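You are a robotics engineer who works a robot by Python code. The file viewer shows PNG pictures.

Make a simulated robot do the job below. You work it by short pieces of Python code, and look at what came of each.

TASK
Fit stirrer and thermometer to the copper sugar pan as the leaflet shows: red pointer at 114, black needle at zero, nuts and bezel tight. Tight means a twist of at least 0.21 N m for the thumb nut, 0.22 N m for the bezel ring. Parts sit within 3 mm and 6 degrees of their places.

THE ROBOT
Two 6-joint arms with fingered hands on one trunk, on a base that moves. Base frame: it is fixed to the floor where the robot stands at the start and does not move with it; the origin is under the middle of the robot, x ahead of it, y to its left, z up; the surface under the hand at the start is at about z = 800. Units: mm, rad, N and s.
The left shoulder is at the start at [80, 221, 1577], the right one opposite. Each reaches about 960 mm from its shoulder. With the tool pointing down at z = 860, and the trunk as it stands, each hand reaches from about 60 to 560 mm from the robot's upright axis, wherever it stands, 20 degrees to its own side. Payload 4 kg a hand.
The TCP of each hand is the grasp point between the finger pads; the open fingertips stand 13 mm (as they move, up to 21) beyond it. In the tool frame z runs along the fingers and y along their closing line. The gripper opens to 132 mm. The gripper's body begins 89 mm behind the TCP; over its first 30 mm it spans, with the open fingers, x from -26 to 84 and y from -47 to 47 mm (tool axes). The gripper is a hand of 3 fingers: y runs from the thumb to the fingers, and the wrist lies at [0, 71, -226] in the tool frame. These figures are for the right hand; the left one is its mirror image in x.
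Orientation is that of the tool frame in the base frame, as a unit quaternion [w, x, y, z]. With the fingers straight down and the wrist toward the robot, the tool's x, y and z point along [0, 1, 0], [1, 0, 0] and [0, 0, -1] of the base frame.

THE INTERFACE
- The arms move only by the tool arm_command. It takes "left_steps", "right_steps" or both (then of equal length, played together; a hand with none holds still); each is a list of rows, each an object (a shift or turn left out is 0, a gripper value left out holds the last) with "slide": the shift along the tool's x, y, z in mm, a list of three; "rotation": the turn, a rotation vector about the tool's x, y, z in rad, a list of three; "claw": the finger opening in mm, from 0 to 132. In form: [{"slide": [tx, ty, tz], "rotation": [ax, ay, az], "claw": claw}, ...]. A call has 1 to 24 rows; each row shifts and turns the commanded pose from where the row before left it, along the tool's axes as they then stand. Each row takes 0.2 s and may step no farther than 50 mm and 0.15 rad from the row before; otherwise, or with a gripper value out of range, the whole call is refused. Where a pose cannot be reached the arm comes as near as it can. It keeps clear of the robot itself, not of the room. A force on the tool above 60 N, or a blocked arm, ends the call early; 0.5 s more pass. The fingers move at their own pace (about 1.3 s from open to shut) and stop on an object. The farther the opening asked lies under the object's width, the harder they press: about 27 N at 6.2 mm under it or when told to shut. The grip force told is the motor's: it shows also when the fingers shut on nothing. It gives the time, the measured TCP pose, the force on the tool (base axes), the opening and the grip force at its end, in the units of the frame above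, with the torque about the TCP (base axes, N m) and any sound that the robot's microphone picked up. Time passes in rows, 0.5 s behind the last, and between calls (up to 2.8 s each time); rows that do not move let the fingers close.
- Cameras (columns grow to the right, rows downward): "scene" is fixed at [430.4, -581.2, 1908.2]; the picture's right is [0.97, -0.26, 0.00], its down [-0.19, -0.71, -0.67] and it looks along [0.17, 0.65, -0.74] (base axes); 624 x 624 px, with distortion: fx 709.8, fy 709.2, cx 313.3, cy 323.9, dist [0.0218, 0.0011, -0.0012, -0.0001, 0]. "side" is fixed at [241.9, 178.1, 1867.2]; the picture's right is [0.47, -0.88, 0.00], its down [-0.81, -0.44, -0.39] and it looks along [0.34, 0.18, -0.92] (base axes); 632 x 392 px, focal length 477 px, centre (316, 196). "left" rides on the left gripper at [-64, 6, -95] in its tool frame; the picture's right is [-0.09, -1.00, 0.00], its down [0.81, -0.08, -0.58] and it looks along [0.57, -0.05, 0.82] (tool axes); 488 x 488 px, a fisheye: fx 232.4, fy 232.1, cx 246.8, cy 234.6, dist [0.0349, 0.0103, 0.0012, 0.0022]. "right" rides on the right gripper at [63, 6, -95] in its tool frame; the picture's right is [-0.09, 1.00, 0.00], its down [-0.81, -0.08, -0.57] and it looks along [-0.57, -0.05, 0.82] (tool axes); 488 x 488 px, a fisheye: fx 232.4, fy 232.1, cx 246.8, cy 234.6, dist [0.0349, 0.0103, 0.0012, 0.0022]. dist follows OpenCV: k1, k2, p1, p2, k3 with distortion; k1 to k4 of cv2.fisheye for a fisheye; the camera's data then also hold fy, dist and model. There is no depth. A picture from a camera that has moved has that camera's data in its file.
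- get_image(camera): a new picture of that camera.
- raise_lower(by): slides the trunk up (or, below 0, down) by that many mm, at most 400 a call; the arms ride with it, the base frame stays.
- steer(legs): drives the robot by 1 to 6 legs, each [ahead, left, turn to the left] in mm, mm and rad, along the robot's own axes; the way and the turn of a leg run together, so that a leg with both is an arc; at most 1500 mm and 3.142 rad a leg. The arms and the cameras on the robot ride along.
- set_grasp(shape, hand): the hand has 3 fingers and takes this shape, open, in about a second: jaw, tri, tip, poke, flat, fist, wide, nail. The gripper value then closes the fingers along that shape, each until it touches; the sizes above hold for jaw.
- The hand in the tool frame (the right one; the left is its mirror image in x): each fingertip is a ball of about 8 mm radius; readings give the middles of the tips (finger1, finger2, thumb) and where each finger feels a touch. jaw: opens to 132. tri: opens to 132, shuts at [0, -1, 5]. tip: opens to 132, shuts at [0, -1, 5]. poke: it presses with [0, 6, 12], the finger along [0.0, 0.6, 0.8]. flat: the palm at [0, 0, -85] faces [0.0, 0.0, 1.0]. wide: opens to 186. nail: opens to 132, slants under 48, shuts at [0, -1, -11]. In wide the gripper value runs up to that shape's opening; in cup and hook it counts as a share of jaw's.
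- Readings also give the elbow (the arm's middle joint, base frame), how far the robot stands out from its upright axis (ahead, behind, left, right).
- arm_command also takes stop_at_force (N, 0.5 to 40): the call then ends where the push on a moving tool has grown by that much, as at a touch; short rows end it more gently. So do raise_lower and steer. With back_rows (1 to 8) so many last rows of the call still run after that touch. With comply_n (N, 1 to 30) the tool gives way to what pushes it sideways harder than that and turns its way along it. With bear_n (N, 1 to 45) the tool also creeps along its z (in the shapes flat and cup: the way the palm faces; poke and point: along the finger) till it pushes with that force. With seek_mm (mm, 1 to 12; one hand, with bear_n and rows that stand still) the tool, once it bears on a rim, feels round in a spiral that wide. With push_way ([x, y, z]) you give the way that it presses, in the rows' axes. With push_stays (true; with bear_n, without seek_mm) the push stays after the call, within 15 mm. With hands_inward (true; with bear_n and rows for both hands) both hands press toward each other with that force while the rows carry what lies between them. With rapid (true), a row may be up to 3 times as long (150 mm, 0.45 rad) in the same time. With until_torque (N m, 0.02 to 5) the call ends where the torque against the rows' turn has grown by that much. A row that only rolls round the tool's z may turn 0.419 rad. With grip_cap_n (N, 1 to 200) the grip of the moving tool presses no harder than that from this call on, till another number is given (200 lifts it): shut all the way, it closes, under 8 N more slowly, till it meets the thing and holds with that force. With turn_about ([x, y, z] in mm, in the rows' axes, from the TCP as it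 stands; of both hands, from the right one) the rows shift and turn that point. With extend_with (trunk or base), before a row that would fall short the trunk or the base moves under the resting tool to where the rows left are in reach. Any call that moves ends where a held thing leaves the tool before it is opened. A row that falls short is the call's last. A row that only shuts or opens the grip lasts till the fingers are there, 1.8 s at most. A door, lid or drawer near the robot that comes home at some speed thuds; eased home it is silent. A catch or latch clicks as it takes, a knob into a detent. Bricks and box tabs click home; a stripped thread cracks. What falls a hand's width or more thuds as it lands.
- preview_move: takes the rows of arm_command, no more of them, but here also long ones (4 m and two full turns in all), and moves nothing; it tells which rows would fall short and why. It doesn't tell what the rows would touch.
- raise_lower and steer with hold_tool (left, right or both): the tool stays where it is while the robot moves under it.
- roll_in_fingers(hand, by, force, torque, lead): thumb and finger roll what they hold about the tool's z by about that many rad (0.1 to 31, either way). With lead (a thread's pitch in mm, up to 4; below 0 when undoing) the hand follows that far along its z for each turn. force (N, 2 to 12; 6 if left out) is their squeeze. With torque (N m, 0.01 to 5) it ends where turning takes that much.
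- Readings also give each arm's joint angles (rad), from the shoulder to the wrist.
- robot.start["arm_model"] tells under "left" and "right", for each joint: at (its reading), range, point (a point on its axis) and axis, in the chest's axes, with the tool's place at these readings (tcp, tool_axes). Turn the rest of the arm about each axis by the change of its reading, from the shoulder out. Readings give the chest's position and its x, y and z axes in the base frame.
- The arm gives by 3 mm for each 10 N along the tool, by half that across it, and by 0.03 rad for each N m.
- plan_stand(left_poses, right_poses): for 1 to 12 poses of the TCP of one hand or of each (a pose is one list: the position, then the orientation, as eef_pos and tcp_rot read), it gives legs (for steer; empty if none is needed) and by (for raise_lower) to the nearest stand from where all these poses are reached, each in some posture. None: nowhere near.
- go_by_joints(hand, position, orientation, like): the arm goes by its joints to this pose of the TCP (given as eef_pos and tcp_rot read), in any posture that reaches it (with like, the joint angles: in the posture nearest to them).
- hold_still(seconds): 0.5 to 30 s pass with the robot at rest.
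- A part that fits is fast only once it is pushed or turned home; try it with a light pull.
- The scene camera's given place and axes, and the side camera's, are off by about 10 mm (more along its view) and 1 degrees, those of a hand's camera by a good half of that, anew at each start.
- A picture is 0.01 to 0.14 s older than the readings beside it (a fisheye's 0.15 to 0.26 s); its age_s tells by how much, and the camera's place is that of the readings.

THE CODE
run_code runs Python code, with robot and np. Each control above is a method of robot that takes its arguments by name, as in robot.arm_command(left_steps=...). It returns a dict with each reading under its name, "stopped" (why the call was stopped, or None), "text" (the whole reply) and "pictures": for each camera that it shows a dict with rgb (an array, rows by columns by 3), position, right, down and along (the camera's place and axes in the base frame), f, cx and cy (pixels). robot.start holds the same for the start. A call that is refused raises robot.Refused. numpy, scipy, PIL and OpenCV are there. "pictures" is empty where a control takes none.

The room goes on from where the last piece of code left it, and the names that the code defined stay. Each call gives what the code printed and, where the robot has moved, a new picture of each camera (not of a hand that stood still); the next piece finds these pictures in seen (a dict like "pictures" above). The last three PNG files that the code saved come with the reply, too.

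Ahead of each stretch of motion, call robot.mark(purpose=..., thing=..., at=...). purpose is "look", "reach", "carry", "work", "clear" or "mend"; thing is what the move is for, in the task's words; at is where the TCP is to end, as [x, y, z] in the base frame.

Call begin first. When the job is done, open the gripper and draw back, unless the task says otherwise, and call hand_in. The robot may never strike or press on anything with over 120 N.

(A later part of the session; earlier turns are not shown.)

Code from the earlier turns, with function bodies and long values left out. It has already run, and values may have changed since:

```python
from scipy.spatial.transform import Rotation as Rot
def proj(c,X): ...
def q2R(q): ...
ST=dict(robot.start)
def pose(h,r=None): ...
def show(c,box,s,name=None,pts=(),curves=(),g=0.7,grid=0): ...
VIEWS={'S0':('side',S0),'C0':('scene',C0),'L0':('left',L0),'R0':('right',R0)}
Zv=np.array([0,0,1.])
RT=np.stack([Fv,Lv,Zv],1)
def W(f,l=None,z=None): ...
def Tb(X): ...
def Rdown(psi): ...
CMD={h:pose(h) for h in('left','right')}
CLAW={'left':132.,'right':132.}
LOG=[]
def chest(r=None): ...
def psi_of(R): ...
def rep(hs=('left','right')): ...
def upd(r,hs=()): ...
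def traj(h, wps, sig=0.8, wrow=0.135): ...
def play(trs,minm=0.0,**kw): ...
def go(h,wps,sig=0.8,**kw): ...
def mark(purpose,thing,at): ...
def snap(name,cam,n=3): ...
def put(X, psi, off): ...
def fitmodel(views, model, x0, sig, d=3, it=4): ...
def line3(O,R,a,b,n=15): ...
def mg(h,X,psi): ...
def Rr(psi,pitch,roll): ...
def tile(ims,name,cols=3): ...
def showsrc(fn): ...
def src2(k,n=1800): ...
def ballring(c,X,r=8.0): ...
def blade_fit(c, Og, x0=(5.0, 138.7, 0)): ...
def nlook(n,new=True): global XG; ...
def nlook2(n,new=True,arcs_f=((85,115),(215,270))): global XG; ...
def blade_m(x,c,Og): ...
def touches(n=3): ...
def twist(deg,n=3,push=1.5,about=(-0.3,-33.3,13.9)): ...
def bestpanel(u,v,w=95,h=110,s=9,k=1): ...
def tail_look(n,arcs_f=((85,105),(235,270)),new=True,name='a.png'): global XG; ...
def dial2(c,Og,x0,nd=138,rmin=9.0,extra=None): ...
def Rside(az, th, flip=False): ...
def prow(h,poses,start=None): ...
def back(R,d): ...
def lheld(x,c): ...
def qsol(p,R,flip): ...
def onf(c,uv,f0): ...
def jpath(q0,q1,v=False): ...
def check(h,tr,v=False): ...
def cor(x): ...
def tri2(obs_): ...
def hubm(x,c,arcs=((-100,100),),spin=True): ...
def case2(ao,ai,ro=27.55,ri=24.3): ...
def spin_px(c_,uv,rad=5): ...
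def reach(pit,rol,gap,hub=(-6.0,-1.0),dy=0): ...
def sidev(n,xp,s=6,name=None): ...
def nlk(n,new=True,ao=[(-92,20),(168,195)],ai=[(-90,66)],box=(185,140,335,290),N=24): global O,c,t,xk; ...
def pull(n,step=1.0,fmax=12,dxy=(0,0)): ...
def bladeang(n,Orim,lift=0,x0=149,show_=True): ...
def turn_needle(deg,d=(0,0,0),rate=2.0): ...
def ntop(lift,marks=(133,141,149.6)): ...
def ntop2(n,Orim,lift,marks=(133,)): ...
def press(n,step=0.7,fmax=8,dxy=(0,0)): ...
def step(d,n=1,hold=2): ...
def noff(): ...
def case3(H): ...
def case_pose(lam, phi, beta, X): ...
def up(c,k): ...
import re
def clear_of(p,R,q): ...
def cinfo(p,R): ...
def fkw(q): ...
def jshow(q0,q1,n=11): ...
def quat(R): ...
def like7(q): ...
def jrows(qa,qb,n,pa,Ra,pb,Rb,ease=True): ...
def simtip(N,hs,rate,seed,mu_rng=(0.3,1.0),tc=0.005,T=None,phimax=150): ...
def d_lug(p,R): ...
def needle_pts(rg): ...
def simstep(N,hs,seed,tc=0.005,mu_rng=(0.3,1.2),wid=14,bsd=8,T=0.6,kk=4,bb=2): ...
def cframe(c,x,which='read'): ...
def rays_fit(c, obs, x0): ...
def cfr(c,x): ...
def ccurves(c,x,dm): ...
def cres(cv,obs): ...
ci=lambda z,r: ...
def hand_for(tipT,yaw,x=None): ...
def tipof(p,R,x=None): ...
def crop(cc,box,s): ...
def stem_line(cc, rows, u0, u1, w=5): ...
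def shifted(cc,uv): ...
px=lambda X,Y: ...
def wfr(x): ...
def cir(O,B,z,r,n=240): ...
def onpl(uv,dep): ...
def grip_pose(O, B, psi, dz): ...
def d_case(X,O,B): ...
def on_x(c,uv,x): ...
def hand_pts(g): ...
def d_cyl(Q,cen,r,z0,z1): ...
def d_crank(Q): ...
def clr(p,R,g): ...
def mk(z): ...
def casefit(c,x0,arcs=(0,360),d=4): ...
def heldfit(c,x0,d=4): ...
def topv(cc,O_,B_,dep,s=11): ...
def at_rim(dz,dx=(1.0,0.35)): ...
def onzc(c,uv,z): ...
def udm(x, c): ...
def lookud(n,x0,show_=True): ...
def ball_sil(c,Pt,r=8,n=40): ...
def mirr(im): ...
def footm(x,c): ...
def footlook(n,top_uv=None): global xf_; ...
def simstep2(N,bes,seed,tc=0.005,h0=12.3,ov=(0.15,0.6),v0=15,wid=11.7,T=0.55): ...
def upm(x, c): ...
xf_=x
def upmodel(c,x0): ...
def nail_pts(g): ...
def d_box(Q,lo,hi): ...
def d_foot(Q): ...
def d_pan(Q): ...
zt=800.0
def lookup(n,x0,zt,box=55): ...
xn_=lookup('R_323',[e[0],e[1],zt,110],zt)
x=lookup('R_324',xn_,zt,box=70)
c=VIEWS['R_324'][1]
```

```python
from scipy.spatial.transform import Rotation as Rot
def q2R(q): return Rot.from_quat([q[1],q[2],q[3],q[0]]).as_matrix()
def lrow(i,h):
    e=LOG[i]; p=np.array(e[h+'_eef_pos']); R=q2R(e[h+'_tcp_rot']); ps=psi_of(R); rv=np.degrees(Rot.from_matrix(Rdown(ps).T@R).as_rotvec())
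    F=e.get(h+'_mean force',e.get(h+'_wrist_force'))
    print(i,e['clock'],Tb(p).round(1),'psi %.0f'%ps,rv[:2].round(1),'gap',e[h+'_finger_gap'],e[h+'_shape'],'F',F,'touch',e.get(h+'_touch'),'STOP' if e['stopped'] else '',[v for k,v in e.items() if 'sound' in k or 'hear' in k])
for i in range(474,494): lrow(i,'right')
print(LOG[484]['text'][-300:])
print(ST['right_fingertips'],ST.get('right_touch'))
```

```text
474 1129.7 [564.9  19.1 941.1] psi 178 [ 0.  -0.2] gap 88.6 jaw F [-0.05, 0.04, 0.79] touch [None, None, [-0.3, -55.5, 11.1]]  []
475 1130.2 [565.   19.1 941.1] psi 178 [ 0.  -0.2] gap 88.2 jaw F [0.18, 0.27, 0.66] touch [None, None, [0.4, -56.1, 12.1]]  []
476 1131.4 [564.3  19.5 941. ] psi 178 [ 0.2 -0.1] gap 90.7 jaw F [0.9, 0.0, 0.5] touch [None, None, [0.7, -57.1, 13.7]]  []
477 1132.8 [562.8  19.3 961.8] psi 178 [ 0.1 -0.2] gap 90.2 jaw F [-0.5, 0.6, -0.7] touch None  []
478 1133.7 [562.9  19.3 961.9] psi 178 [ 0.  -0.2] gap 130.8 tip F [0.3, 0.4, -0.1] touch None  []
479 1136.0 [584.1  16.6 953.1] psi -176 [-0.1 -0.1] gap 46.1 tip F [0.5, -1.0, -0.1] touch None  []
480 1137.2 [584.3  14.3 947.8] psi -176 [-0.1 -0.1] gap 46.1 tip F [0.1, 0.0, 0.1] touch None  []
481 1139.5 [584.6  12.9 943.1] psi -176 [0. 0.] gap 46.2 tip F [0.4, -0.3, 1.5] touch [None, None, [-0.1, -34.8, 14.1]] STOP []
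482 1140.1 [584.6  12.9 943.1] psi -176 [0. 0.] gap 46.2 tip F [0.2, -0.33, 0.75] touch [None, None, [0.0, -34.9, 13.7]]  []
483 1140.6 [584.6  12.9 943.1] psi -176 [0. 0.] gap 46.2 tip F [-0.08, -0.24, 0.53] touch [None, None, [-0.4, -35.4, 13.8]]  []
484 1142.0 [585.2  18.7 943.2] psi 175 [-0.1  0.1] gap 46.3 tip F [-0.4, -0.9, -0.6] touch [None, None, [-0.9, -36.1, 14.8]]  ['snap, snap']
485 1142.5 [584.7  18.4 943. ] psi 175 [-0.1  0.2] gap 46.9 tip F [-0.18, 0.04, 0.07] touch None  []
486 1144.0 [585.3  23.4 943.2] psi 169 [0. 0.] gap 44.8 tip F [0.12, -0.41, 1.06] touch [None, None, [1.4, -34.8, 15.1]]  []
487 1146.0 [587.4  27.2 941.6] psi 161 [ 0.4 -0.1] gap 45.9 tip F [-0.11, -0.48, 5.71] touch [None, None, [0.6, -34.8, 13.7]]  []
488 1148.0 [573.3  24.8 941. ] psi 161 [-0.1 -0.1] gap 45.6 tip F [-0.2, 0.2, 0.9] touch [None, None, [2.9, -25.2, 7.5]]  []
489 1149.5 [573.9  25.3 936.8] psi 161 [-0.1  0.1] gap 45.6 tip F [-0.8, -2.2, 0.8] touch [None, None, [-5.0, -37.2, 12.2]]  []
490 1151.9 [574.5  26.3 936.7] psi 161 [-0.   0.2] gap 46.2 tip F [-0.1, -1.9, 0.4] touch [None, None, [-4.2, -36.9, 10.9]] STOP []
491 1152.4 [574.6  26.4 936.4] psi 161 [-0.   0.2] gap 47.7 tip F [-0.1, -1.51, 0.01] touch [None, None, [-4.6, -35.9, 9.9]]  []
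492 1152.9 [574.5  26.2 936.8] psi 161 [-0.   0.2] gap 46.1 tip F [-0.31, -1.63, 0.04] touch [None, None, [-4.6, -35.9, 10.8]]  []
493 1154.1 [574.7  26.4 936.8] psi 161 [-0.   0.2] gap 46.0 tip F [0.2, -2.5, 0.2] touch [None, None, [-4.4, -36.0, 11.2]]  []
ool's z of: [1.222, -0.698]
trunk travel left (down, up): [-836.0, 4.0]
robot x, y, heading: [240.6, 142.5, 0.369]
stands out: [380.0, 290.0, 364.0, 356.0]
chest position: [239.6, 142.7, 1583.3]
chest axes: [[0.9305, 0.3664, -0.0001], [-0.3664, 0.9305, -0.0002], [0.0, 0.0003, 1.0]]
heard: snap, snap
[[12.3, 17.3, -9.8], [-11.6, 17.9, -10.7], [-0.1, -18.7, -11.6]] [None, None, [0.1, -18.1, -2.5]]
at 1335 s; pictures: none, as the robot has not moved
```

```python
for i,e in enumerate(LOG):
    if 'left_eef_pos' in e:
        p=Tb(np.array(e['left_eef_pos']))
        if e['left_shape']=='nail' and abs(p[0]-618)<25 and abs(p[1]-15)<25 and p[2]<940 and e['left_finger_gap']<14: lrow(i,'left')
```

```text
214 626.3 [615.6  21.3 936.1] psi 17 [-3.5 10.3] gap 0.1 nail F [1.4, 0.3, -0.5] touch [[-9.7, 4.4, -4.7], None, [-5.3, -7.2, -2.0]]  []
215 627.3 [617.6  22.4 931.5] psi 17 [-3.5 10.3] gap 0.1 nail F [0.2, -0.3, -0.8] touch [[-9.3, 4.5, -4.3], None, [-4.7, -5.4, -2.3]]  []
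216 629.2 [616.3  21.9 927.6] psi 17 [-3.5 10.3] gap 0.1 nail F [-1.3, 0.5, -0.3] touch [[-10.2, 5.5, -4.2], None, [-4.8, -5.5, -2.0]] STOP []
217 629.9 [616.6  22.4 927.7] psi 14 [-3.4 10.1] gap 0.1 nail F [0.0, -0.3, -0.1] touch [[-9.1, 4.4, -4.0], None, [-5.1, -6.1, -1.6]]  []
218 631.2 [616.7  22.3 928. ] psi 14 [-3.3 10.1] gap 7.0 nail F [-0.21, -0.02, 0.18] touch [[-14.4, 23.1, -5.6], None, None]  []
245 675.7 [615.4  21.5 929.7] psi 35 [-3.9  5.8] gap 1.5 nail F [0.2, -0.3, -0.7] touch [[-7.8, 4.8, -3.0], None, [-5.4, -7.4, -3.0]]  []
246 676.8 [615.6  21.7 927.5] psi 35 [-3.9  5.8] gap 1.5 nail F [1.2, -0.5, 0.0] touch [[-6.8, 5.8, -3.2], None, [-5.0, -7.0, -2.8]]  []
247 677.8 [615.8  22.3 925.9] psi 35 [-3.9  5.8] gap 1.5 nail F [-0.7, 0.5, 1.9] touch [[-9.2, 10.2, -4.6], None, [-5.5, -6.2, -2.6]]  []
248 679.1 [614.3  22.6 925. ] psi 35 [-6.   5.7] gap 1.7 nail F [-0.2, 0.0, 1.7] touch [[-9.9, 9.5, -4.0], None, [-5.1, -7.2, -3.2]] STOP []
249 680.0 [614.   23.1 925. ] psi 35 [-6.   5.7] gap 1.7 nail F [0.2, 0.4, 1.6] touch [[-7.3, 7.5, -4.2], [16.0, 8.8, -3.8], [-6.1, -7.0, -3.3]]  []
250 681.2 [615.   23.3 925.9] psi 34 [-8.6  8.1] gap 1.7 nail F [-0.8, 0.7, 1.0] touch [[-8.0, 3.7, -4.5], None, [-5.3, -7.3, -2.5]]  []
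251 682.8 [615.1  23.4 925. ] psi 34 [-8.6  8.1] gap 1.7 nail F [0.8, -1.1, 0.8] touch [[-8.2, 4.1, -4.1], None, [-4.4, -6.8, -3.1]]  []
252 683.8 [614.9  23.8 924. ] psi 34 [-8.6  8. ] gap 1.5 nail F [2.2, -0.7, 2.5] touch [[-8.6, 5.2, -5.1], None, [-5.0, -4.9, -4.3]]  []
253 684.9 [614.9  25.2 923.5] psi 34 [-8.6  8.1] gap 6.9 nail F [1.0, -0.57, 2.63] touch [[-12.3, 24.6, -6.0], [15.5, 6.5, -5.0], [0.7, -23.2, -12.7]]  []
523 1211.7 [624.1  10.3 938.8] psi -133 [-8.2  8.6] gap 8.7 nail F [-0.6, 0.0, -0.1] touch None  []
524 1213.0 [621.1  10.  929.4] psi -133 [-8.2  8.6] gap 8.7 nail F [-0.5, 0.6, 0.5] touch None  []
525 1214.2 [619.6   9.9 924.8] psi -133 [-8.2  8.6] gap 8.7 nail F [0.4, -0.1, -0.9] touch None  []
526 1215.8 [619.6  10.3 924.5] psi -133 [-8.2  8.5] gap 8.7 nail F [0.1, -0.5, 2.8] touch [[-12.5, 21.6, -4.7], None, [0.4, -25.3, -10.8]] STOP []
527 1216.9 [621.8  11.1 925.2] psi -133 [-8.2  8.6] gap 9.0 nail F [-0.37, -0.53, 0.89] touch [None, None, [0.4, -24.9, -10.3]]  []
528 1218.2 [623.3  12.  925.8] psi -133 [-8.2  8.5] gap 0.0 nail F [0.79, 1.5, 0.15] touch [None, None, [-5.1, -5.3, -2.1]]  []
529 1219.7 [621.6  11.4 924.8] psi -133 [-8.2  8.6] gap 4.8 nail F [0.37, 1.02, -0.48] touch [[-8.7, 4.2, -2.7], None, None]  []
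530 1221.3 [620.9   8.6 927.2] psi -133 [-9.3  8.8] gap 5.2 nail F [-0.1, -0.06, 0.37] touch None  []
531 1223.1 [622.6   9.2 924.4] psi -133 [-9.3  9. ] gap 4.3 nail F [0.18, 0.48, 2.61] touch [None, [15.4, 9.4, -3.4], [-1.6, -14.9, -7.9]]  []
532 1224.7 [622.7   8.8 924.7] psi -133 [-8.2 10.4] gap 4.4 nail F [0.24, -0.08, 4.92] touch [[-12.4, 22.2, -5.6], None, [-1.4, -21.9, -10.5]]  []
533 1225.7 [623.    8.9 924.6] psi -133 [-8.3 10.3] gap 1.9 nail F [0.15, 0.16, 5.63] touch [[-9.8, 14.5, -4.6], None, [-4.4, -7.1, -3.3]]  []
534 1226.6 [623.1   9.5 924.9] psi -133 [-8.4 10.1] gap 1.2 nail F [0.93, 1.45, 4.76] touch [[-9.6, 14.1, -5.8], None, [-4.8, -7.0, -2.9]]  []
535 1227.3 [623.    9.3 925. ] psi -133 [-8.2 10.3] gap 1.2 nail F [2.1, 3.25, 1.9] touch [[-9.4, 11.9, -4.7], None, [-5.2, -6.9, -3.1]]  []
536 1228.0 [623.   10.4 925.4] psi -133 [-7.9 10.2] gap 1.1 nail F [1.71, 2.65, 0.67] touch [[-6.4, 5.2, -3.8], None, [-5.1, -6.9, -3.5]]  ['pop']
537 1229.4 [622.4   8.7 926.8] psi -133 [-7.9 10.2] gap 0.6 nail F [0.94, 1.89, 0.5] touch [[-7.3, 3.5, -4.0], None, [-5.5, -8.5, -2.7]]  []
538 1231.3 [622.6   8.2 927. ] psi -133 [-7.9 10.2] gap 1.0 nail F [-0.28, 0.29, 0.53] touch [[-7.6, 2.7, -3.5], None, [-6.1, -7.7, -2.3]]  []
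539 1232.7 [621.9   8.3 926.3] psi -140 [-7.9 10.4] gap 0.9 nail F [0.15, -0.39, 0.77] touch [[-6.5, 4.1, -3.9], None, [-5.0, -7.7, -1.8]]  []
540 1234.0 [621.5  10.  925.3] psi -147 [-7.9 10.1] gap 0.9 nail F [0.49, -1.04, 1.17] touch [[-6.7, 3.4, -3.3], None, [-4.6, -6.9, -1.9]]  []
541 1234.7 [621.4   9.7 925.2] psi -147 [-7.9 10.1] gap 0.9 nail F [0.81, 0.4, 0.85] touch [[-7.1, 4.2, -4.4], None, [-4.7, -7.3, -1.7]]  []
542 1235.9 [621.3   8.2 925.8] psi -147 [-8.  10.1] gap 1.0 nail F [-0.63, 0.13, 2.15] touch [[-8.6, 10.3, -3.5], None, [-4.8, -7.0, -1.6]]  []
543 1236.6 [621.1   7.9 925.7] psi -147 [-8.  10.1] gap 0.8 nail F [0.32, 0.94, 2.89] touch [[-8.3, 10.0, -4.9], None, [-4.3, -7.0, -1.1]]  []
544 1237.3 [621.3   8.  925.5] psi -147 [-8.  10.1] gap 1.1 nail F [-0.06, 0.21, 5.64] touch [[-10.2, 12.1, -5.1], None, [-4.4, -7.2, -2.5]]  []
545 1238.2 [621.5   8.1 925.3] psi -148 [-8.6 10.3] gap 1.1 nail F [-0.85, -0.04, 6.12] touch [[-10.2, 10.6, -4.8], None, [-5.2, -6.9, -2.8]]  []
546 1239.1 [621.6   7.3 923.5] psi -148 [-9.4 10.8] gap 1.0 nail F [-0.47, 2.2, 7.96] touch [[-7.3, 7.6, -4.0], None, [-5.4, -6.8, -3.1]]  []
547 1241.0 [621.    7.3 926.2] psi -148 [-9.6 10.7] gap 0.2 nail F [0.1, 0.49, 0.65] touch [[-6.7, 3.7, -3.8], None, [-5.4, -7.0, -2.2]]  []
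548 1242.5 [618.6   8.8 927.3] psi -148 [-9.6 10.7] gap 0.2 nail F [0.97, 0.22, -0.21] touch [[-7.3, 4.0, -3.0], None, [-5.4, -6.8, -1.9]]  []
549 1243.4 [620.    8.7 930.1] psi -148 [-9.6 10.7] gap 0.2 nail F [0.3, -1.2, -0.6] touch [[-7.7, 4.4, -3.9], None, [-4.8, -6.8, -2.8]]  []
550 1244.8 [619.6   8.4 934.1] psi -148 [-9.6 10.7] gap 0.2 nail F [-0.9, 1.2, -0.8] touch None STOP []
at 1335 s; pictures: none, as the robot has not moved
```

```python
def trow(i,h):
    e=LOG[i]; p=np.array(e[h+'_eef_pos']); R=q2R(e[h+'_tcp_rot']); ps=psi_of(R); rv=np.degrees(Rot.from_matrix(Rdown(ps).T@R).as_rotvec())
    t=e.get(h+'_touch') or [None]*3; tp=np.array(e[h+'_fingertips'])
    print(i,Tb(p).round(1),'%.0f'%ps,rv[:2].round(0),'gap',e[h+'_finger_gap'],'g',e[h+'_grip_force'],'F',tp[0],None if t[0] is None else (np.array(t[0])-tp[0]).round(1),'T',tp[2],None if t[2] is None else (np.array(t[2])-tp[2]).round(1))
print('right')
for i,e in enumerate(LOG):
    if 'right_eef_pos' in e and e['right_shape']=='nail' and e['right_finger_gap']<4 and i>555: trow(i,'right')
print('left')
for i in list(range(203,214))+list(range(226,247)):
    e=LOG[i]
    if e['left_shape']=='nail' and e['left_finger_gap']<4: trow(i,'left')
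```

```text
right
581 [ 602.5 -211.7  800.2] 109 [ 1. -2.] gap 0.0 g 3.6 F [ 11.1   9.8 -10.6] [-3.  -5.4  8.5] T [ -0.6  -9.1 -12.5] [5.5 2.5 9.5]
582 [759.9 -35.6 820.9] 172 [ 1. -2.] gap 0.0 g 3.9 F [ 11.1   9.8 -10.6] [-3.4 -4.3  7.6] T [ -0.6  -9.1 -12.5] [ 6.2  3.6 10.3]
583 [759.6 -33.7 813.3] 172 [ 1. -2.] gap 0.0 g 4.8 F [ 11.1   9.8 -10.6] [-3.5 -5.   8.1] T [ -0.6  -9.1 -12.5] [ 5.3  3.7 10. ]
left
210 [814.3 400.3 809.4] -73 [1. 0.] gap 1.1 g 4.0 F [-11.4  10.5 -10.1] [ 2.6 -5.1  5.5] T [  0.3  -9.6 -12.3] [-5.5  4.3  9.3]
211 [807.5 399.4 827.4] -73 [1. 0.] gap 0.3 g 4.4 F [-11.4  10.5 -10.1] [ 1.8 -5.3  5.7] T [  0.3  -9.6 -12.3] [-5.1  4.   9.9]
212 [806.4 399.7 856.9] -73 [1. 0.] gap 0.3 g 4.5 F [-11.4  10.5 -10.1] [ 2.4 -5.2  6.9] T [  0.3  -9.6 -12.3] [-5.3  3.5 11.3]
213 [618.1  20.9 949.6] 12 [-3. -4.] gap 0.1 g 3.0 F [-11.8   9.  -10.5] [ 2.  -5.7  6.5] T [  0.3  -9.6 -12.3] [-4.6  2.5 10.8]
234 [719.5 459.3 808.6] 161 [2. 0.] gap 2.5 g 4.0 F [-12.2  10.6 -10.6] [ 4.6 -4.8  7.5] T [  0.6  -9.1 -12.6] [-2.6  3.6  6. ]
237 [718.7 455.8 806.6] 157 [2. 0.] gap 0.0 g 2.9 F [-12.4   9.  -11.1] [ 2.5 -6.1  4.3] T [ -0.3  -9.  -12.8] [-4.7  4.1  7.8]
238 [716.9 455.5 810.8] 157 [2. 0.] gap 0.0 g 3.0 F [-12.4   9.  -11.1] [ 2.4 -6.   5. ] T [  0.3  -9.2 -12.7] [-5.5  2.8  8.9]
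241 [722.3 458.4 808.9] 157 [ 2. -0.] gap 1.5 g 3.3 F [-12.8  10.  -10. ] [ 5.4 -4.6  7.1] T [  0.   -9.6 -13. ] [-4.2  3.6  7.9]
242 [723.7 458.7 814.4] 157 [2. 0.] gap 1.5 g 3.4 F [-12.8  10.  -10. ] [ 6.3 -5.   7.3] T [  0.   -9.6 -13. ] [-5.7  3.   8.9]
243 [671.6 219.3 969.7] 75 [-0.  0.] gap 1.5 g 3.9 F [-12.8  10.  -10. ] [ 6.6 -5.1  7.3] T [  0.   -9.6 -13. ] [-4.8  2.6  9.4]
244 [616.2  21.1 942.4] 37 [0. 7.] gap 1.5 g 4.3 F [-12.8  10.  -10. ] [ 5.9 -5.2  6.7] T [  0.   -9.6 -13. ] [-4.6  2.5 10.7]
245 [615.4  21.5 929.7] 35 [-4.  6.] gap 1.5 g 3.7 F [-12.8  10.  -10. ] [ 5.  -5.2  7. ] T [  0.   -9.6 -13. ] [-5.4  2.2 10. ]
246 [615.6  21.7 927.5] 35 [-4.  6.] gap 1.5 g 3.9 F [-12.8  10.  -10. ] [ 6.  -4.2  6.8] T [  0.   -9.6 -13. ] [-5.   2.6 10.2]
at 1335 s; pictures: none, as the robot has not moved
```

```python
for i,e in enumerate(LOG):
    if 'right_eef_pos' in e and i>560 and e['right_eef_pos'][2]<808: lrow(i,'right'); print('      ',e['right_fingertips'])
print(len(LOG))
pc,Rc=chest()
for ps in(140,147,155): print(ps,mg('right',(738,-52,800),Rr(ps,-5,-7)))
for ps in(150,160,172,185,195): print(ps,mg('right',(619,21.5,925),Rr(ps,-7.5,-9.5)))
```

```text
576 1310.0 [ 602.3 -212.5  804.9] psi 109 [ 1.3 -2.5] gap 12.5 nail F [0.2, 0.0, -0.2] touch None  []
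       [[11.4, 13.2, -10.7], [-11.5, 14.9, -11.3], [0.0, -15.4, -12.8]]
577 1312.3 [ 601.7 -210.3  797.9] psi 109 [ 1.4 -2.3] gap 12.2 nail F [-0.5, 0.0, 0.6] touch [None, None, [5.3, -13.1, -2.0]] STOP []
       [[11.4, 13.2, -10.7], [-11.9, 14.2, -10.1], [0.0, -15.4, -12.8]]
578 1313.3 [ 599.9 -211.9  798.4] psi 109 [ 1.2 -2.2] gap 12.0 nail F [0.5, 0.6, 0.1] touch None  []
       [[11.4, 13.2, -10.7], [-11.9, 14.2, -10.1], [0.0, -15.4, -12.8]]
579 1313.9 [ 600.4 -211.7  798.1] psi 109 [ 1.2 -2.2] gap 12.0 nail F [-0.3, 0.5, -0.3] touch [None, None, [4.5, -12.4, -1.8]]  []
       [[11.4, 13.2, -10.7], [-11.9, 14.2, -10.1], [0.0, -15.4, -12.8]]
580 1314.7 [ 602.2 -210.1  799.8] psi 109 [ 1.2 -2.2] gap 12.0 nail F [0.8, -0.1, 0.4] touch None  []
       [[11.4, 13.2, -10.7], [-11.9, 14.2, -10.1], [0.0, -15.4, -12.8]]
581 1315.9 [ 602.5 -211.7  800.2] psi 109 [ 1.3 -2.3] gap 0.0 nail F [-0.06, -0.24, 1.01] touch [[8.1, 4.4, -2.1], None, [4.9, -6.6, -3.0]]  []
       [[11.1, 9.8, -10.6], [-12.2, 4.4, -11.3], [-0.6, -9.1, -12.5]]
587 1328.1 [736.5 -51.9 805.9] psi 122 [0.7 2.9] gap 19.4 nail F [0.1, 0.3, 0.0] touch None  []
       [[12.3, 17.3, -9.8], [-11.6, 17.9, -10.7], [0.8, -18.4, -11.0]]
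588 1330.5 [744.3 -85.3 801.7] psi 122 [0.5 3. ] gap 19.4 nail F [-0.2, 0.9, 0.1] touch None  []
       [[12.3, 17.3, -9.8], [-11.6, 17.9, -10.7], [0.8, -18.4, -11.0]]
589 1333.1 [750.1 -57.8 806.3] psi 176 [ 0.1 -0.1] gap 19.4 nail F [-0.1, 0.0, 0.2] touch None  []
       [[12.3, 17.3, -9.8], [-11.6, 17.9, -10.7], [0.8, -18.4, -11.0]]
590 1335.3 [724.8 -58.4 799.6] psi 176 [ 0.2 -0.3] gap 19.2 nail F [0.1, -0.9, 0.8] touch [None, None, [0.1, -18.1, -2.5]]  []
       [[12.3, 17.3, -9.8], [-11.6, 17.9, -10.7], [-0.1, -18.7, -11.6]]
591
140 (np.float64(0.6077288789302793), array([-0.41,  0.08,  1.04, -0.68, -0.84, -1.6 ]))
147 (np.float64(0.6271867805981821), array([-0.4 ,  0.07,  1.05, -0.64, -0.77, -1.74]))
155 (np.float64(0.6434331892313355), array([-0.38,  0.06,  1.06, -0.58, -0.69, -1.92]))
150 (np.float64(0.7800464144012298), array([-0.74, -0.24,  1.76, -0.52, -1.23, -1.72]))
160 (np.float64(0.7959566009469632), array([-0.71, -0.25,  1.77, -0.46, -1.13, -1.92]))
172 (np.float64(0.7915445686963252), array([-0.67, -0.26,  1.77, -0.35, -1.03, -2.18]))
185 (np.float64(0.5116417995280611), array([-0.62, -0.26,  1.77, -0.19, -0.96, -2.49]))
195 (np.float64(0.25804828317960826), array([-0.59, -0.25,  1.77, -0.05, -0.93, -2.74]))
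at 1335 s; pictures: none, as the robot has not moved
```

```python
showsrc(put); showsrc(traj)
xn_=x.copy(); print(xn_)
p,R=CMD['right']; Rp=Rr(147,-5,-7); HUBT=np.array([6.0,-0.5,-5.0])
pp=W(xn_[0],xn_[1],804.3)-Rp@HUBT; print(Tb(pp))
wps=[(p-R[:,1]*1.2+Zv*4.5,R,3,20),(pp+Zv*4.5,Rp,6,14),(pp+Zv*1.0,Rp,2.5,12)]
tr=traj('right',wps,0.6)
for e in tr:
    Q=Tb(e[0]+nail_pts(e[2])@e[1].T) if False else (e[0]+nail_pts(e[2])@e[1].T)@RT
    print(Tb(e[0]).round(1),'%.0f'%psi_of(e[1]),round(e[2],1),'foot %.1f pan %.1f crank %.1f'%(d_foot(Q).min(),d_pan(Q).min(),d_crank(Q).min()))
print(check('right',tr))
```

```text
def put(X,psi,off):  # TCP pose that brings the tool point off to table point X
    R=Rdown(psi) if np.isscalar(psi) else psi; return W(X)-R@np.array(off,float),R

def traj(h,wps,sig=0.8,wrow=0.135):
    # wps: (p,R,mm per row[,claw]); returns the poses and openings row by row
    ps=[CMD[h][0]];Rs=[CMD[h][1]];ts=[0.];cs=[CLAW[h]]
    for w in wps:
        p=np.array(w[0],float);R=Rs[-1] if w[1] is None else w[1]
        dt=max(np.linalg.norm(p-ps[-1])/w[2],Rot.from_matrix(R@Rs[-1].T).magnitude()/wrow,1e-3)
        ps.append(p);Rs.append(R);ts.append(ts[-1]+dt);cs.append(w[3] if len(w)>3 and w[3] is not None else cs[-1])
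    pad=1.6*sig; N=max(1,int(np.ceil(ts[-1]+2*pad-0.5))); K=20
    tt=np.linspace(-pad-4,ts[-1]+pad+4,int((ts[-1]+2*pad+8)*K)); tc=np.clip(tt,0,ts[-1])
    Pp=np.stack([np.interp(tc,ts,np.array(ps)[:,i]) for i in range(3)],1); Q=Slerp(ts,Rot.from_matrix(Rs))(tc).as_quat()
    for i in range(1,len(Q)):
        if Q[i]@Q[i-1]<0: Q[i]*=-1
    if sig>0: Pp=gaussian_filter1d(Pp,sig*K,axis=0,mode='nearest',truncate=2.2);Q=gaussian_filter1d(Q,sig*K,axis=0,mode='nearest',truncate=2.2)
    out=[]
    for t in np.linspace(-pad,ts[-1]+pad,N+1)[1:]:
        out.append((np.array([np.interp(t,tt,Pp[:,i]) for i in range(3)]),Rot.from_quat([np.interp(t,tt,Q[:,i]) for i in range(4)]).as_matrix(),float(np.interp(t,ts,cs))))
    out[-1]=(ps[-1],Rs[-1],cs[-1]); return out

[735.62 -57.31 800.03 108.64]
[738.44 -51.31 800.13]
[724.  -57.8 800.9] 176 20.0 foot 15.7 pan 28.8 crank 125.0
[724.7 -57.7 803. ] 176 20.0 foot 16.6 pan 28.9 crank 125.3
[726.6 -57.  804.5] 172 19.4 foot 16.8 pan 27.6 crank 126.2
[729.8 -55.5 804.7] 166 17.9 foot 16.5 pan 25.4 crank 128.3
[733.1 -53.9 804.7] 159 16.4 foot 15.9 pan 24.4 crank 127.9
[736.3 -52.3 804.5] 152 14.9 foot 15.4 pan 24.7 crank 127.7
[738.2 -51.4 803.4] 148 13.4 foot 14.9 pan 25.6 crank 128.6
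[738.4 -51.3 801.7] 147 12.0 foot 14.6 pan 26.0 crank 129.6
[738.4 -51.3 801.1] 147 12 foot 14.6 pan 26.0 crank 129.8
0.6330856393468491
at 1335 s; pictures: none, as the robot has not moved
```

```python
mark('mend','black needle',pp)
r=play({'right':tr}); print(ST['right_fingertips'],r.get('right_touch'))
x=lookup('R_325',xn_,zt,box=60)
c=VIEWS['R_325'][1]; p,R=c['tool']; print('hub top in tool',((W(x[0],x[1],x[2]+4.3)-p)@R).round(2),'meas TCP',Tb(pose('right')[0]))
```

```text
right T [737.9 -53.1 803.8] psi 147.0 tilt 8.9 d_cmd [-0.5 -1.8  2.7] 0.5 deg F [-0.4  0.5 -0.6] Tq [-0.03 -0.04  0.01] gap 11.7 grip 0.2
[[12.3, 13.8, -11.1], [-12.3, 13.5, -11.8], [1.0, -15.2, -11.4]] None
needle [735.21 -57.85 799.88 108.79] hub bottom in tool [ 7.34 -0.92  0.28] blade off -x toward +y 51.5 score 46
hub top in tool [ 6.81 -0.55 -3.97] meas TCP [737.94 -53.1  803.8 ]
at 1337 s; pictures: scene, right, side, a.png
```

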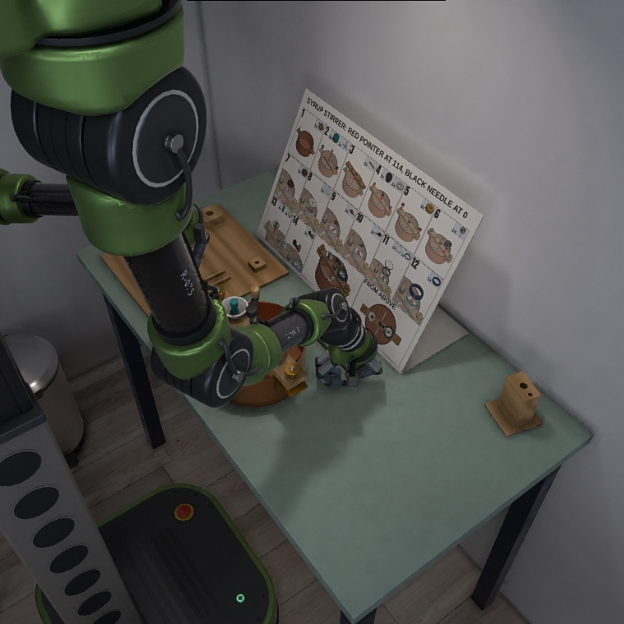

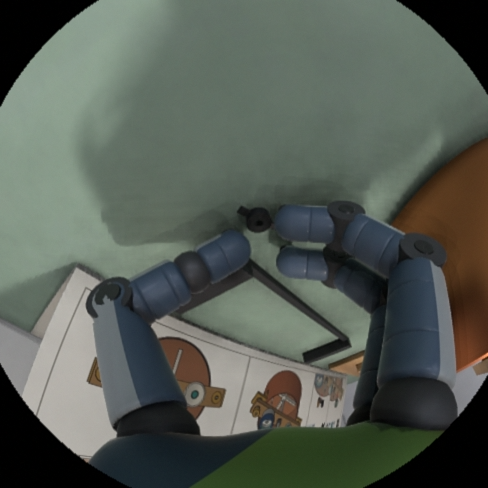

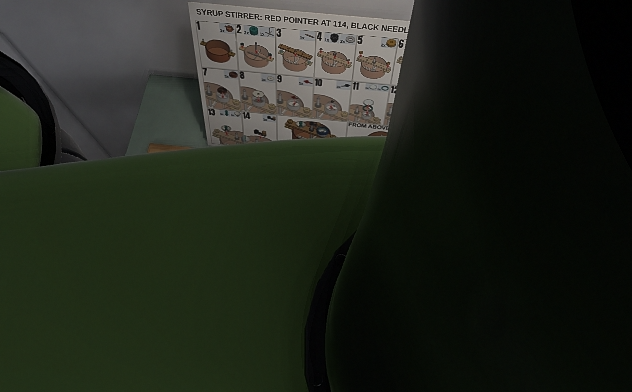

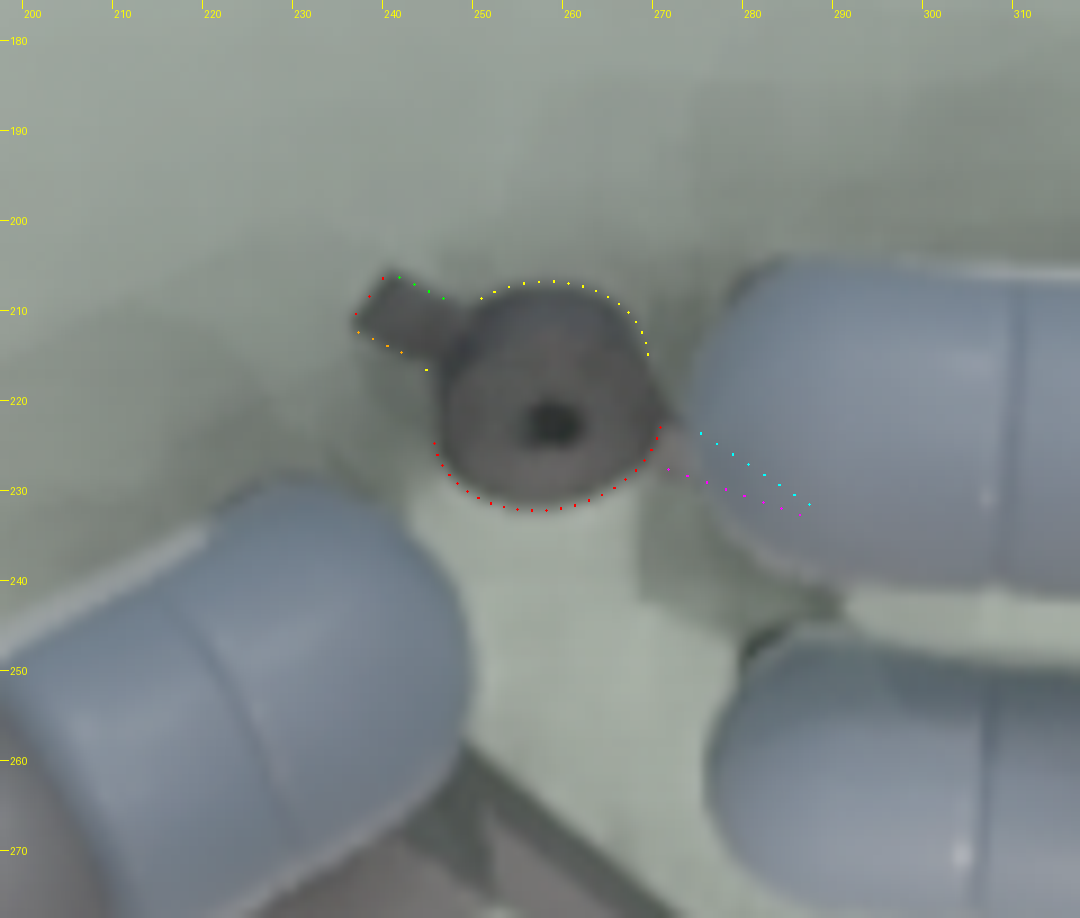

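```python
p,R=CMD['right']
r=go('right',[(p-Zv*2.0,R,0.7,12)],sig=0.3,stop_at_force=2); print(ST['right_fingertips'],r.get('right_touch'),r['stopped'])
x=lookup('R_326',xn_,zt,box=60)
c=VIEWS['R_326'][1]; p,R=c['tool']; print('hub top in tool',((W(x[0],x[1],x[2]+4.3)-p)@R).round(2),'meas TCP',Tb(pose('right')[0]),'CMD',Tb(p))
```

```text
right T [739.3 -53.3 801.3] psi 147.0 tilt 8.9 d_cmd [ 0.8 -2.   2.2] 0.4 deg F [ 0.1  0.5 -0.1] Tq [0.02 0.   0.  ] gap 11.7 grip 0.0
[[12.1, 13.9, -9.6], [-12.3, 13.5, -11.8], [1.0, -15.2, -11.4]] None None
needle [735.22 -57.81 799.92 105.33] hub bottom in tool [ 7.05 -0.73 -1.73] blade off -x toward +y 48.0 score 46
hub top in tool [ 6.53 -0.35 -5.98] meas TCP [739.26 -53.31 801.3 ] CMD [738.44 -51.31 799.13]
at 1339 s; pictures: scene, side, a.png
```

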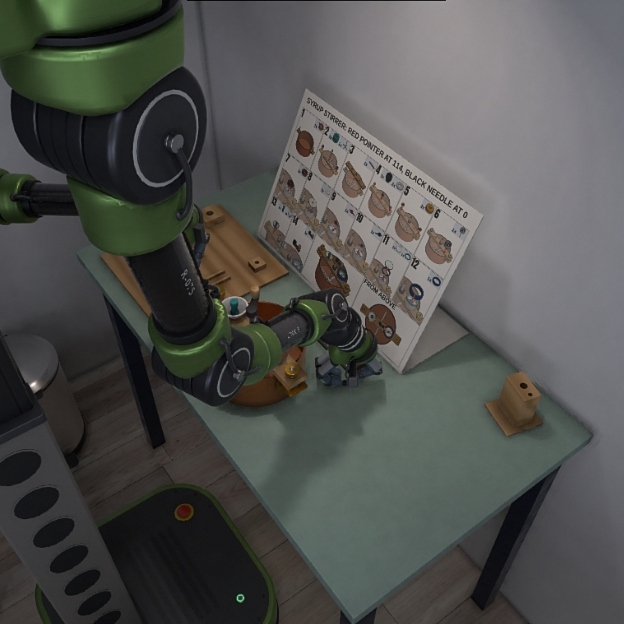

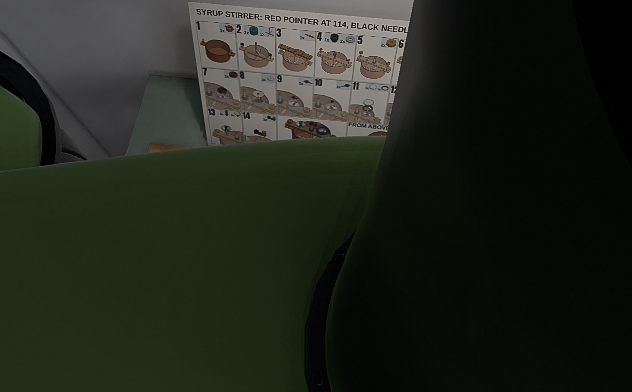

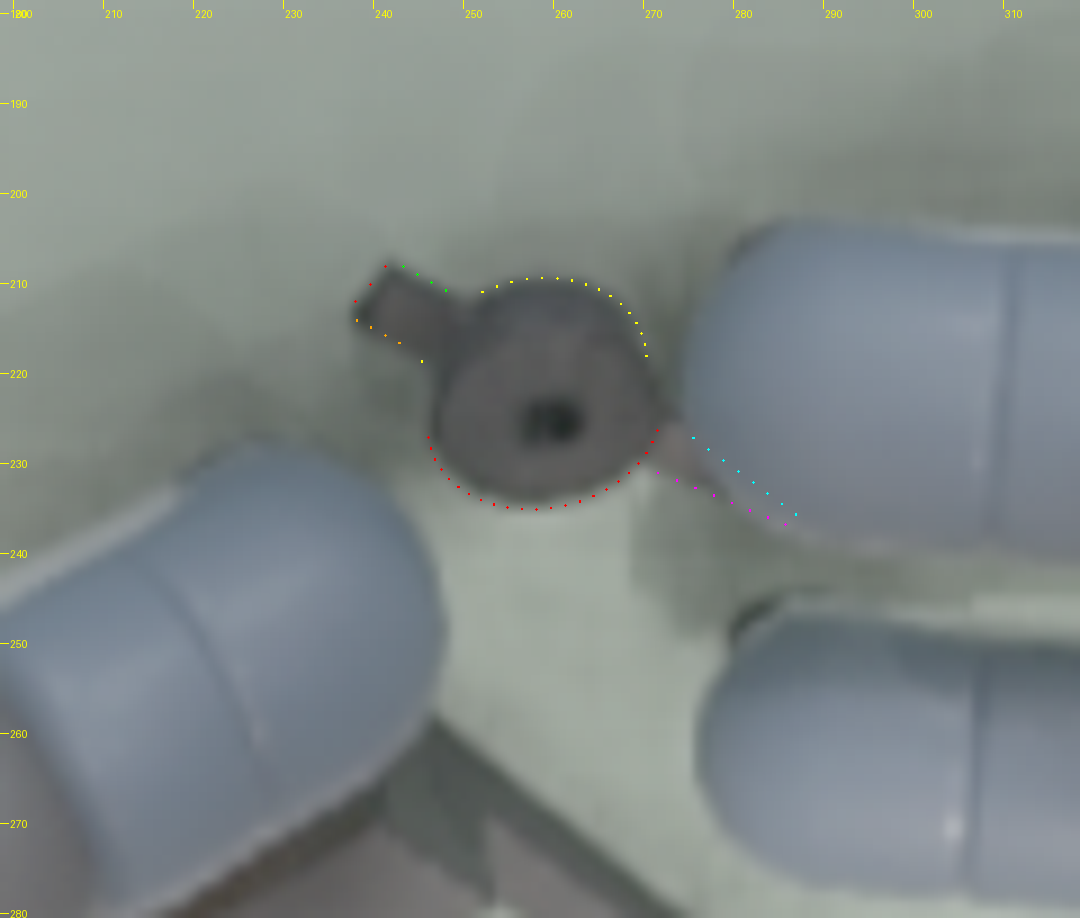

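```python
print(xf_)
ims=[]
for n,b in [('R_324',(100,230,280,400)),('R_326',(170,220,370,380))]:
    c=VIEWS[n][1]
    f0,l0,z1=xf_[:3]
    cur=[proj(c,line3(W(0,0,0),RT,a,b_,20)[0]) for a,b_ in [((f0,l0,z1),(f0+61,l0,z1)),((f0,l0+11.7,z1),(f0+61,l0+11.7,z1)),((f0,l0,z1),(f0,l0+11.7,z1)),((f0,l0,800),(f0+61,l0,800)),((f0,l0+11.7,800),(f0,200,800)),((f0+5,l0+11.7,805),(f0+5,200,805))]]
    ims.append(show(c,b,5,g=0.55,curves=cur,grid=20))
tile(ims,'a.png')
for n in ['R_322','R_324','R_325','R_326']:
    c=VIEWS[n][1]; x1=[735.4,-57.5,800,108]; 
    xx,sd,cv=fitmodel([c],upmodel(c,x1),x1,[6,6,6,5],d=2,it=6); print(n,xx.round(2),sd.round(2),'read',Tb(c['read'][0]).round(1),'cmd',Tb(c['tool'][0]).round(1))
```

```text
[756.2  -47.5  812.4   -0.64  11.68  12.51]
R_322 [735.83 -56.69 797.32 103.7 ] [0.15 1.13 1.67 0.66] read [750.1 -57.8 806.3] cmd [750.5 -58.8 804.8]
R_324 [732.73 -60.12 804.05 111.75] [0.26 0.95 1.39 0.58] read [724.8 -58.4 799.6] cmd [723.8 -57.8 800.2]
R_325 [737.82 -54.98 796.06 111.26] [0.45 0.76 1.07 0.65] read [737.9 -53.1 803.8] cmd [738.4 -51.3 801.1]
R_326 [736.19 -54.66 796.94 108.89] [0.41 0.71 0.98 0.58] read [739.3 -53.3 801.3] cmd [738.4 -51.3 799.1]
at 1339 s; pictures: none, as the robot has not moved
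```

```python
p,R=CMD['right']
r=go('right',[(p-Zv*1.4,R,0.5,12)],sig=0.3,stop_at_force=1.8); print(ST['right_fingertips'],r.get('right_touch'),r['stopped'])
c=snap('R_327','right',16); p,R=c['tool']
def hubtool(c,z0,x0=None):
    # hub top in the tool frame for an assumed tool z of the hub top
    p,R=c['tool']; x1=[xn_[0],xn_[1],800,108] if x0 is None else x0
    xx,sd,cv=fitmodel([c],upmodel(c,x1),x1,[3,3,0.05,4],d=2.5,it=8); P=(W(xx[0],xx[1],xx[2]+4.3)-p)@R; C=(c['position']-p)@R
    return [(C+(P-C)*(z-C[2])/(P[2]-C[2])).round(2) for z in z0],xx,cv
print(hubtool(c,[-4,-5,-6])[:2]); cv=hubtool(c,[-5])[2]
show(c,(200,180,320,280),9,'a.png',g=0.45,curves=cv[0],grid=10)
```

```text
STOPPED: stopped in row 4 (right hand): the force on the tool changed by as much as was asked; the commanded pose now lies on the row's line, as far along as the tool got
right T [738.1 -52.3 800.9] psi 147.0 tilt 8.9 d_cmd [0. 0. 0.] 0.0 deg F [-0.3 -1.   0.7] Tq [ 0.01 -0.03 -0.02] gap 12.0 grip 0.1
[[12.1, 13.9, -9.6], [-12.3, 13.5, -11.8], [1.0, -15.2, -11.4]] None stopped in row 4 (right hand): the force on the tool changed by as much as was asked; the commanded pose now lies on the row's line, as far along as the tool got
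([array([ 4.06,  0.05, -4.  ]), array([ 4.73,  0.05, -5.  ]), array([ 5.4 ,  0.04, -6.  ])], array([735.82, -56.2 , 800.01, 105.07]))
at 1340 s; pictures: scene, side, a.png
```

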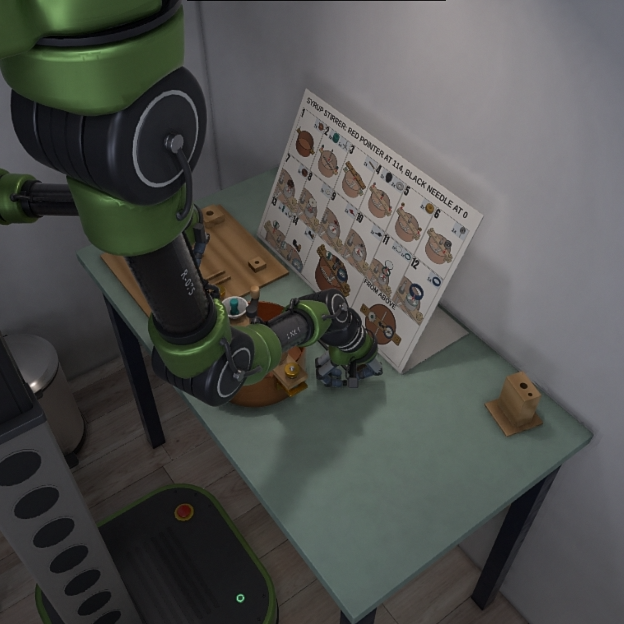

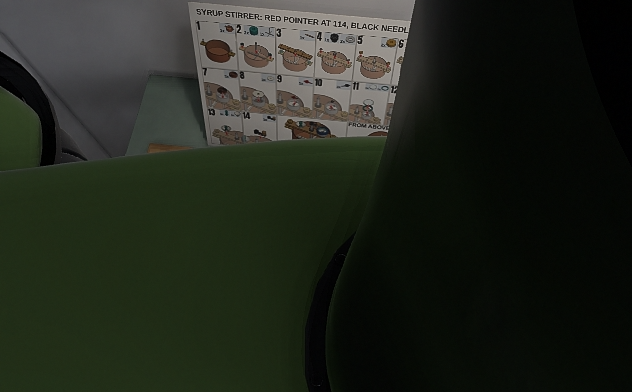

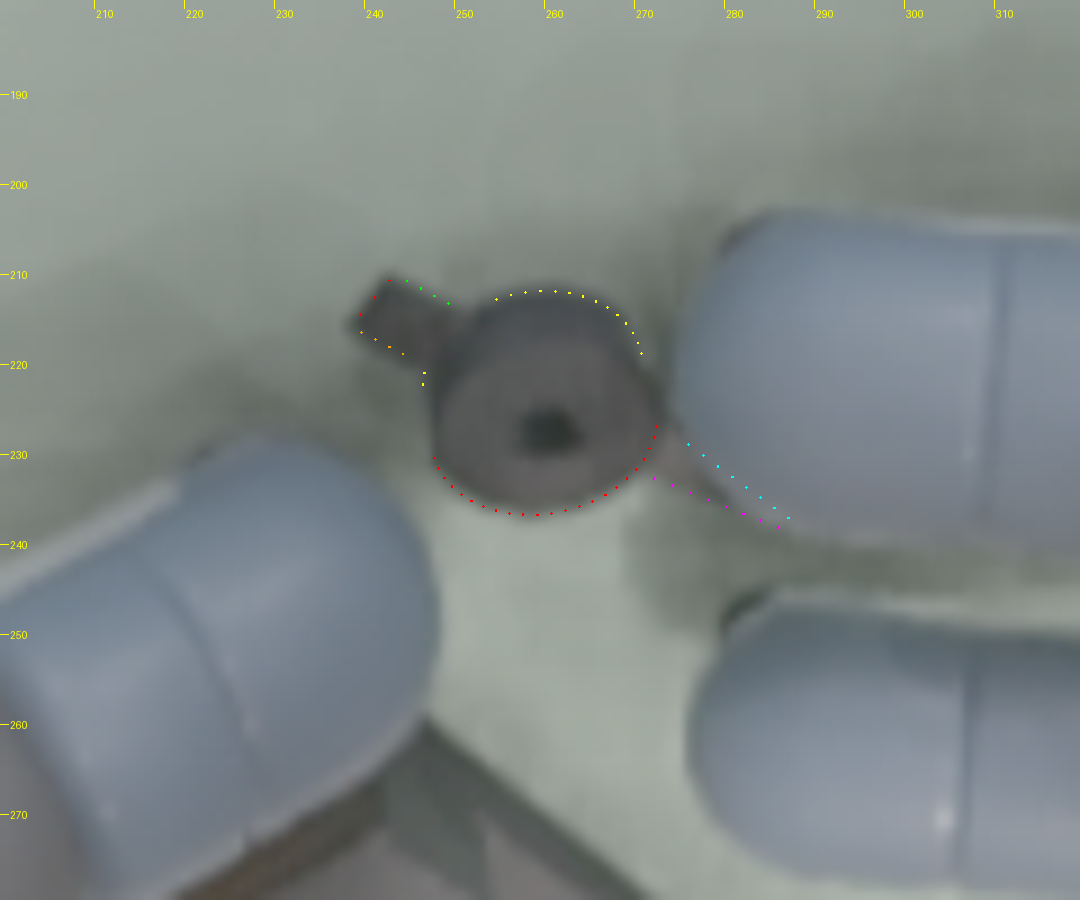

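```python
p,R=CMD['right']; L=Rdown(147)
r=go('right',[(p-L[:,0]*1.3+L[:,1]*0.3-Zv*0.6,R,0.7,12)],sig=0.3); print(ST['right_fingertips'],r.get('right_touch'),r['stopped'])
c=snap('R_328','right',16); p,R=c['tool']
o=hubtool(c,[-4,-5,-6]); print(o[:2])
show(c,(200,180,320,280),9,'a.png',g=0.45,curves=o[2][0],grid=10)
```

```text
right T [738.9 -50.5 799.5] psi 147.0 tilt 8.8 d_cmd [ 0.4  0.6 -0.8] 0.2 deg F [-0.1 -1.5  1.1] Tq [-0.02 -0.05  0.06] gap 12.1 grip 0.1
[[12.1, 13.9, -9.6], [-12.3, 13.5, -11.8], [1.0, -15.2, -11.4]] [None, None, [5.1, -13.4, -1.9]] None
([array([ 4.72, -0.14, -4.  ]), array([ 5.39, -0.15, -5.  ]), array([ 6.05, -0.15, -6.  ])], array([735.8 , -56.15, 800.01, 104.44]))
at 1341 s; pictures: scene, side, a.png
```

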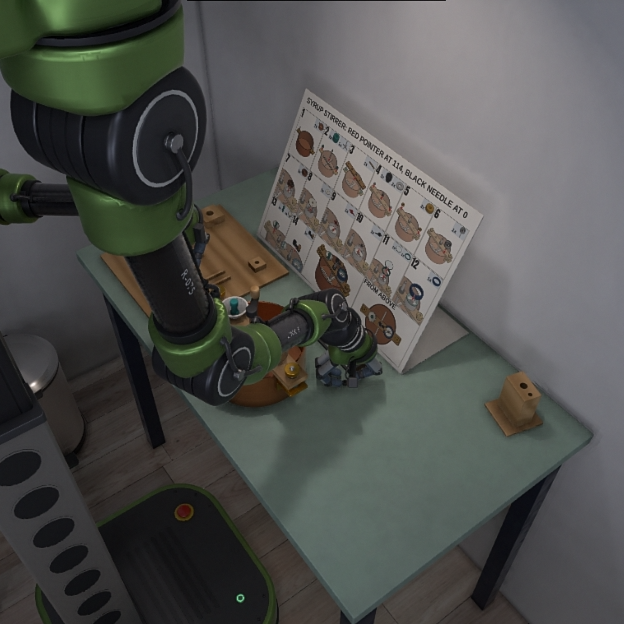

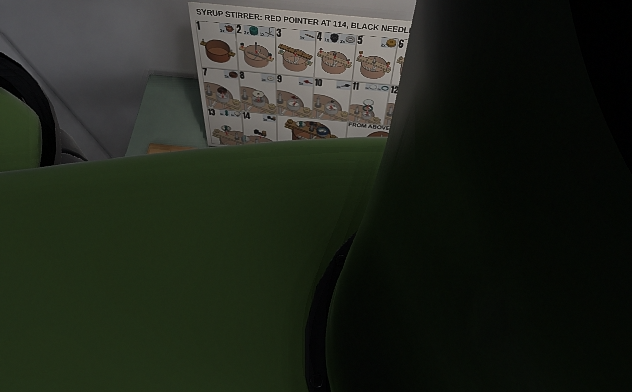

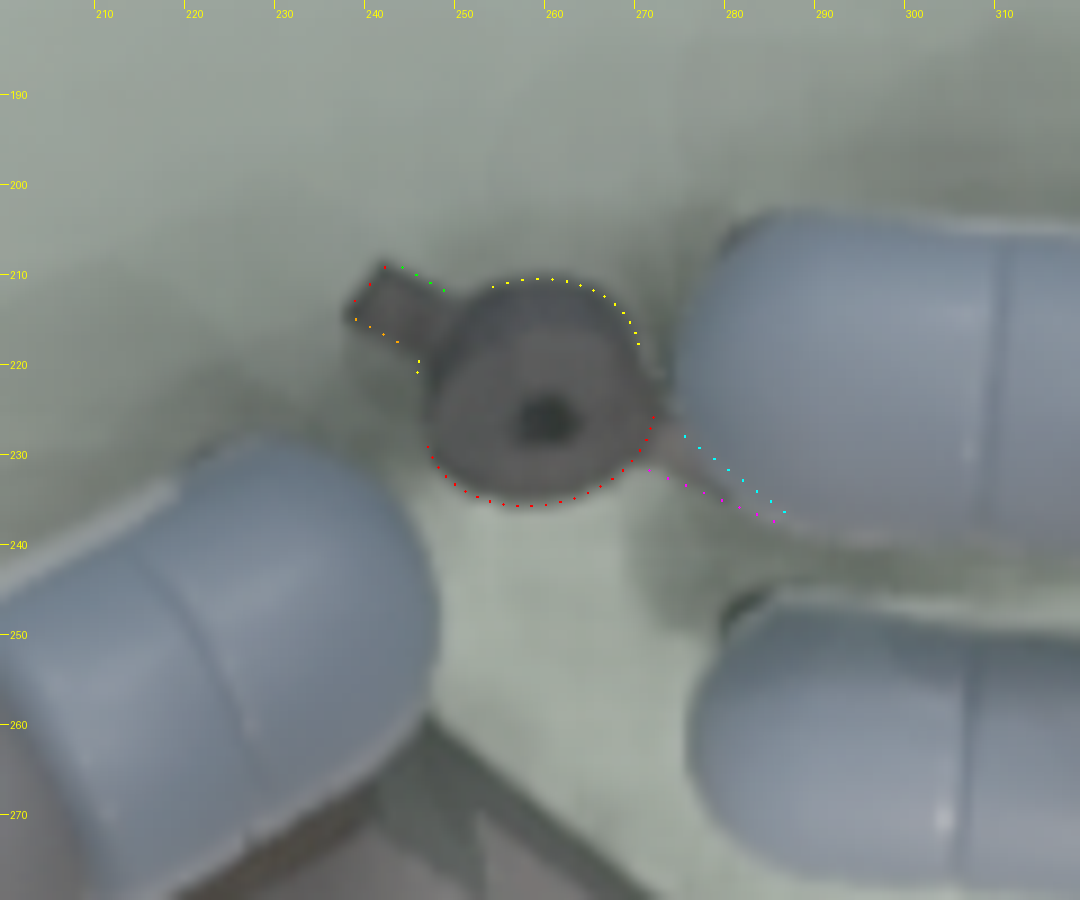

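```python
p,R=CMD['right']; up=R.T@(Zv*0.4)
r=upd(robot.arm_command(right_steps=[{'slide':[float(v) for v in up],'claw':8},{'claw':0},{},{}],grip_cap_n=4)); CLAW['right']=0; CMD['right']=(p+Zv*0.4,R); rep(('right',)); print(ST['right_fingertips'],r.get('right_touch'))
c=snap('R_329','right',16)
show(c,(210,185,310,275),11,'a.png',g=0.45,grid=10)
```

```text
right T [739.2 -50.4 800. ] psi 147.2 tilt 8.9 d_cmd [ 0.6  0.7 -0.7] 0.2 deg F [-0.1  0.8  1.3] Tq [-0.01  0.02  0.01] gap 0.7 grip 3.9
[[12.1, 9.2, -9.5], [-12.5, 5.9, -11.5], [0.4, -9.0, -11.5]] [[8.9, 4.4, -5.0], None, [4.4, -6.4, -3.7]]
at 1343 s; pictures: scene, right, side, a.png
```

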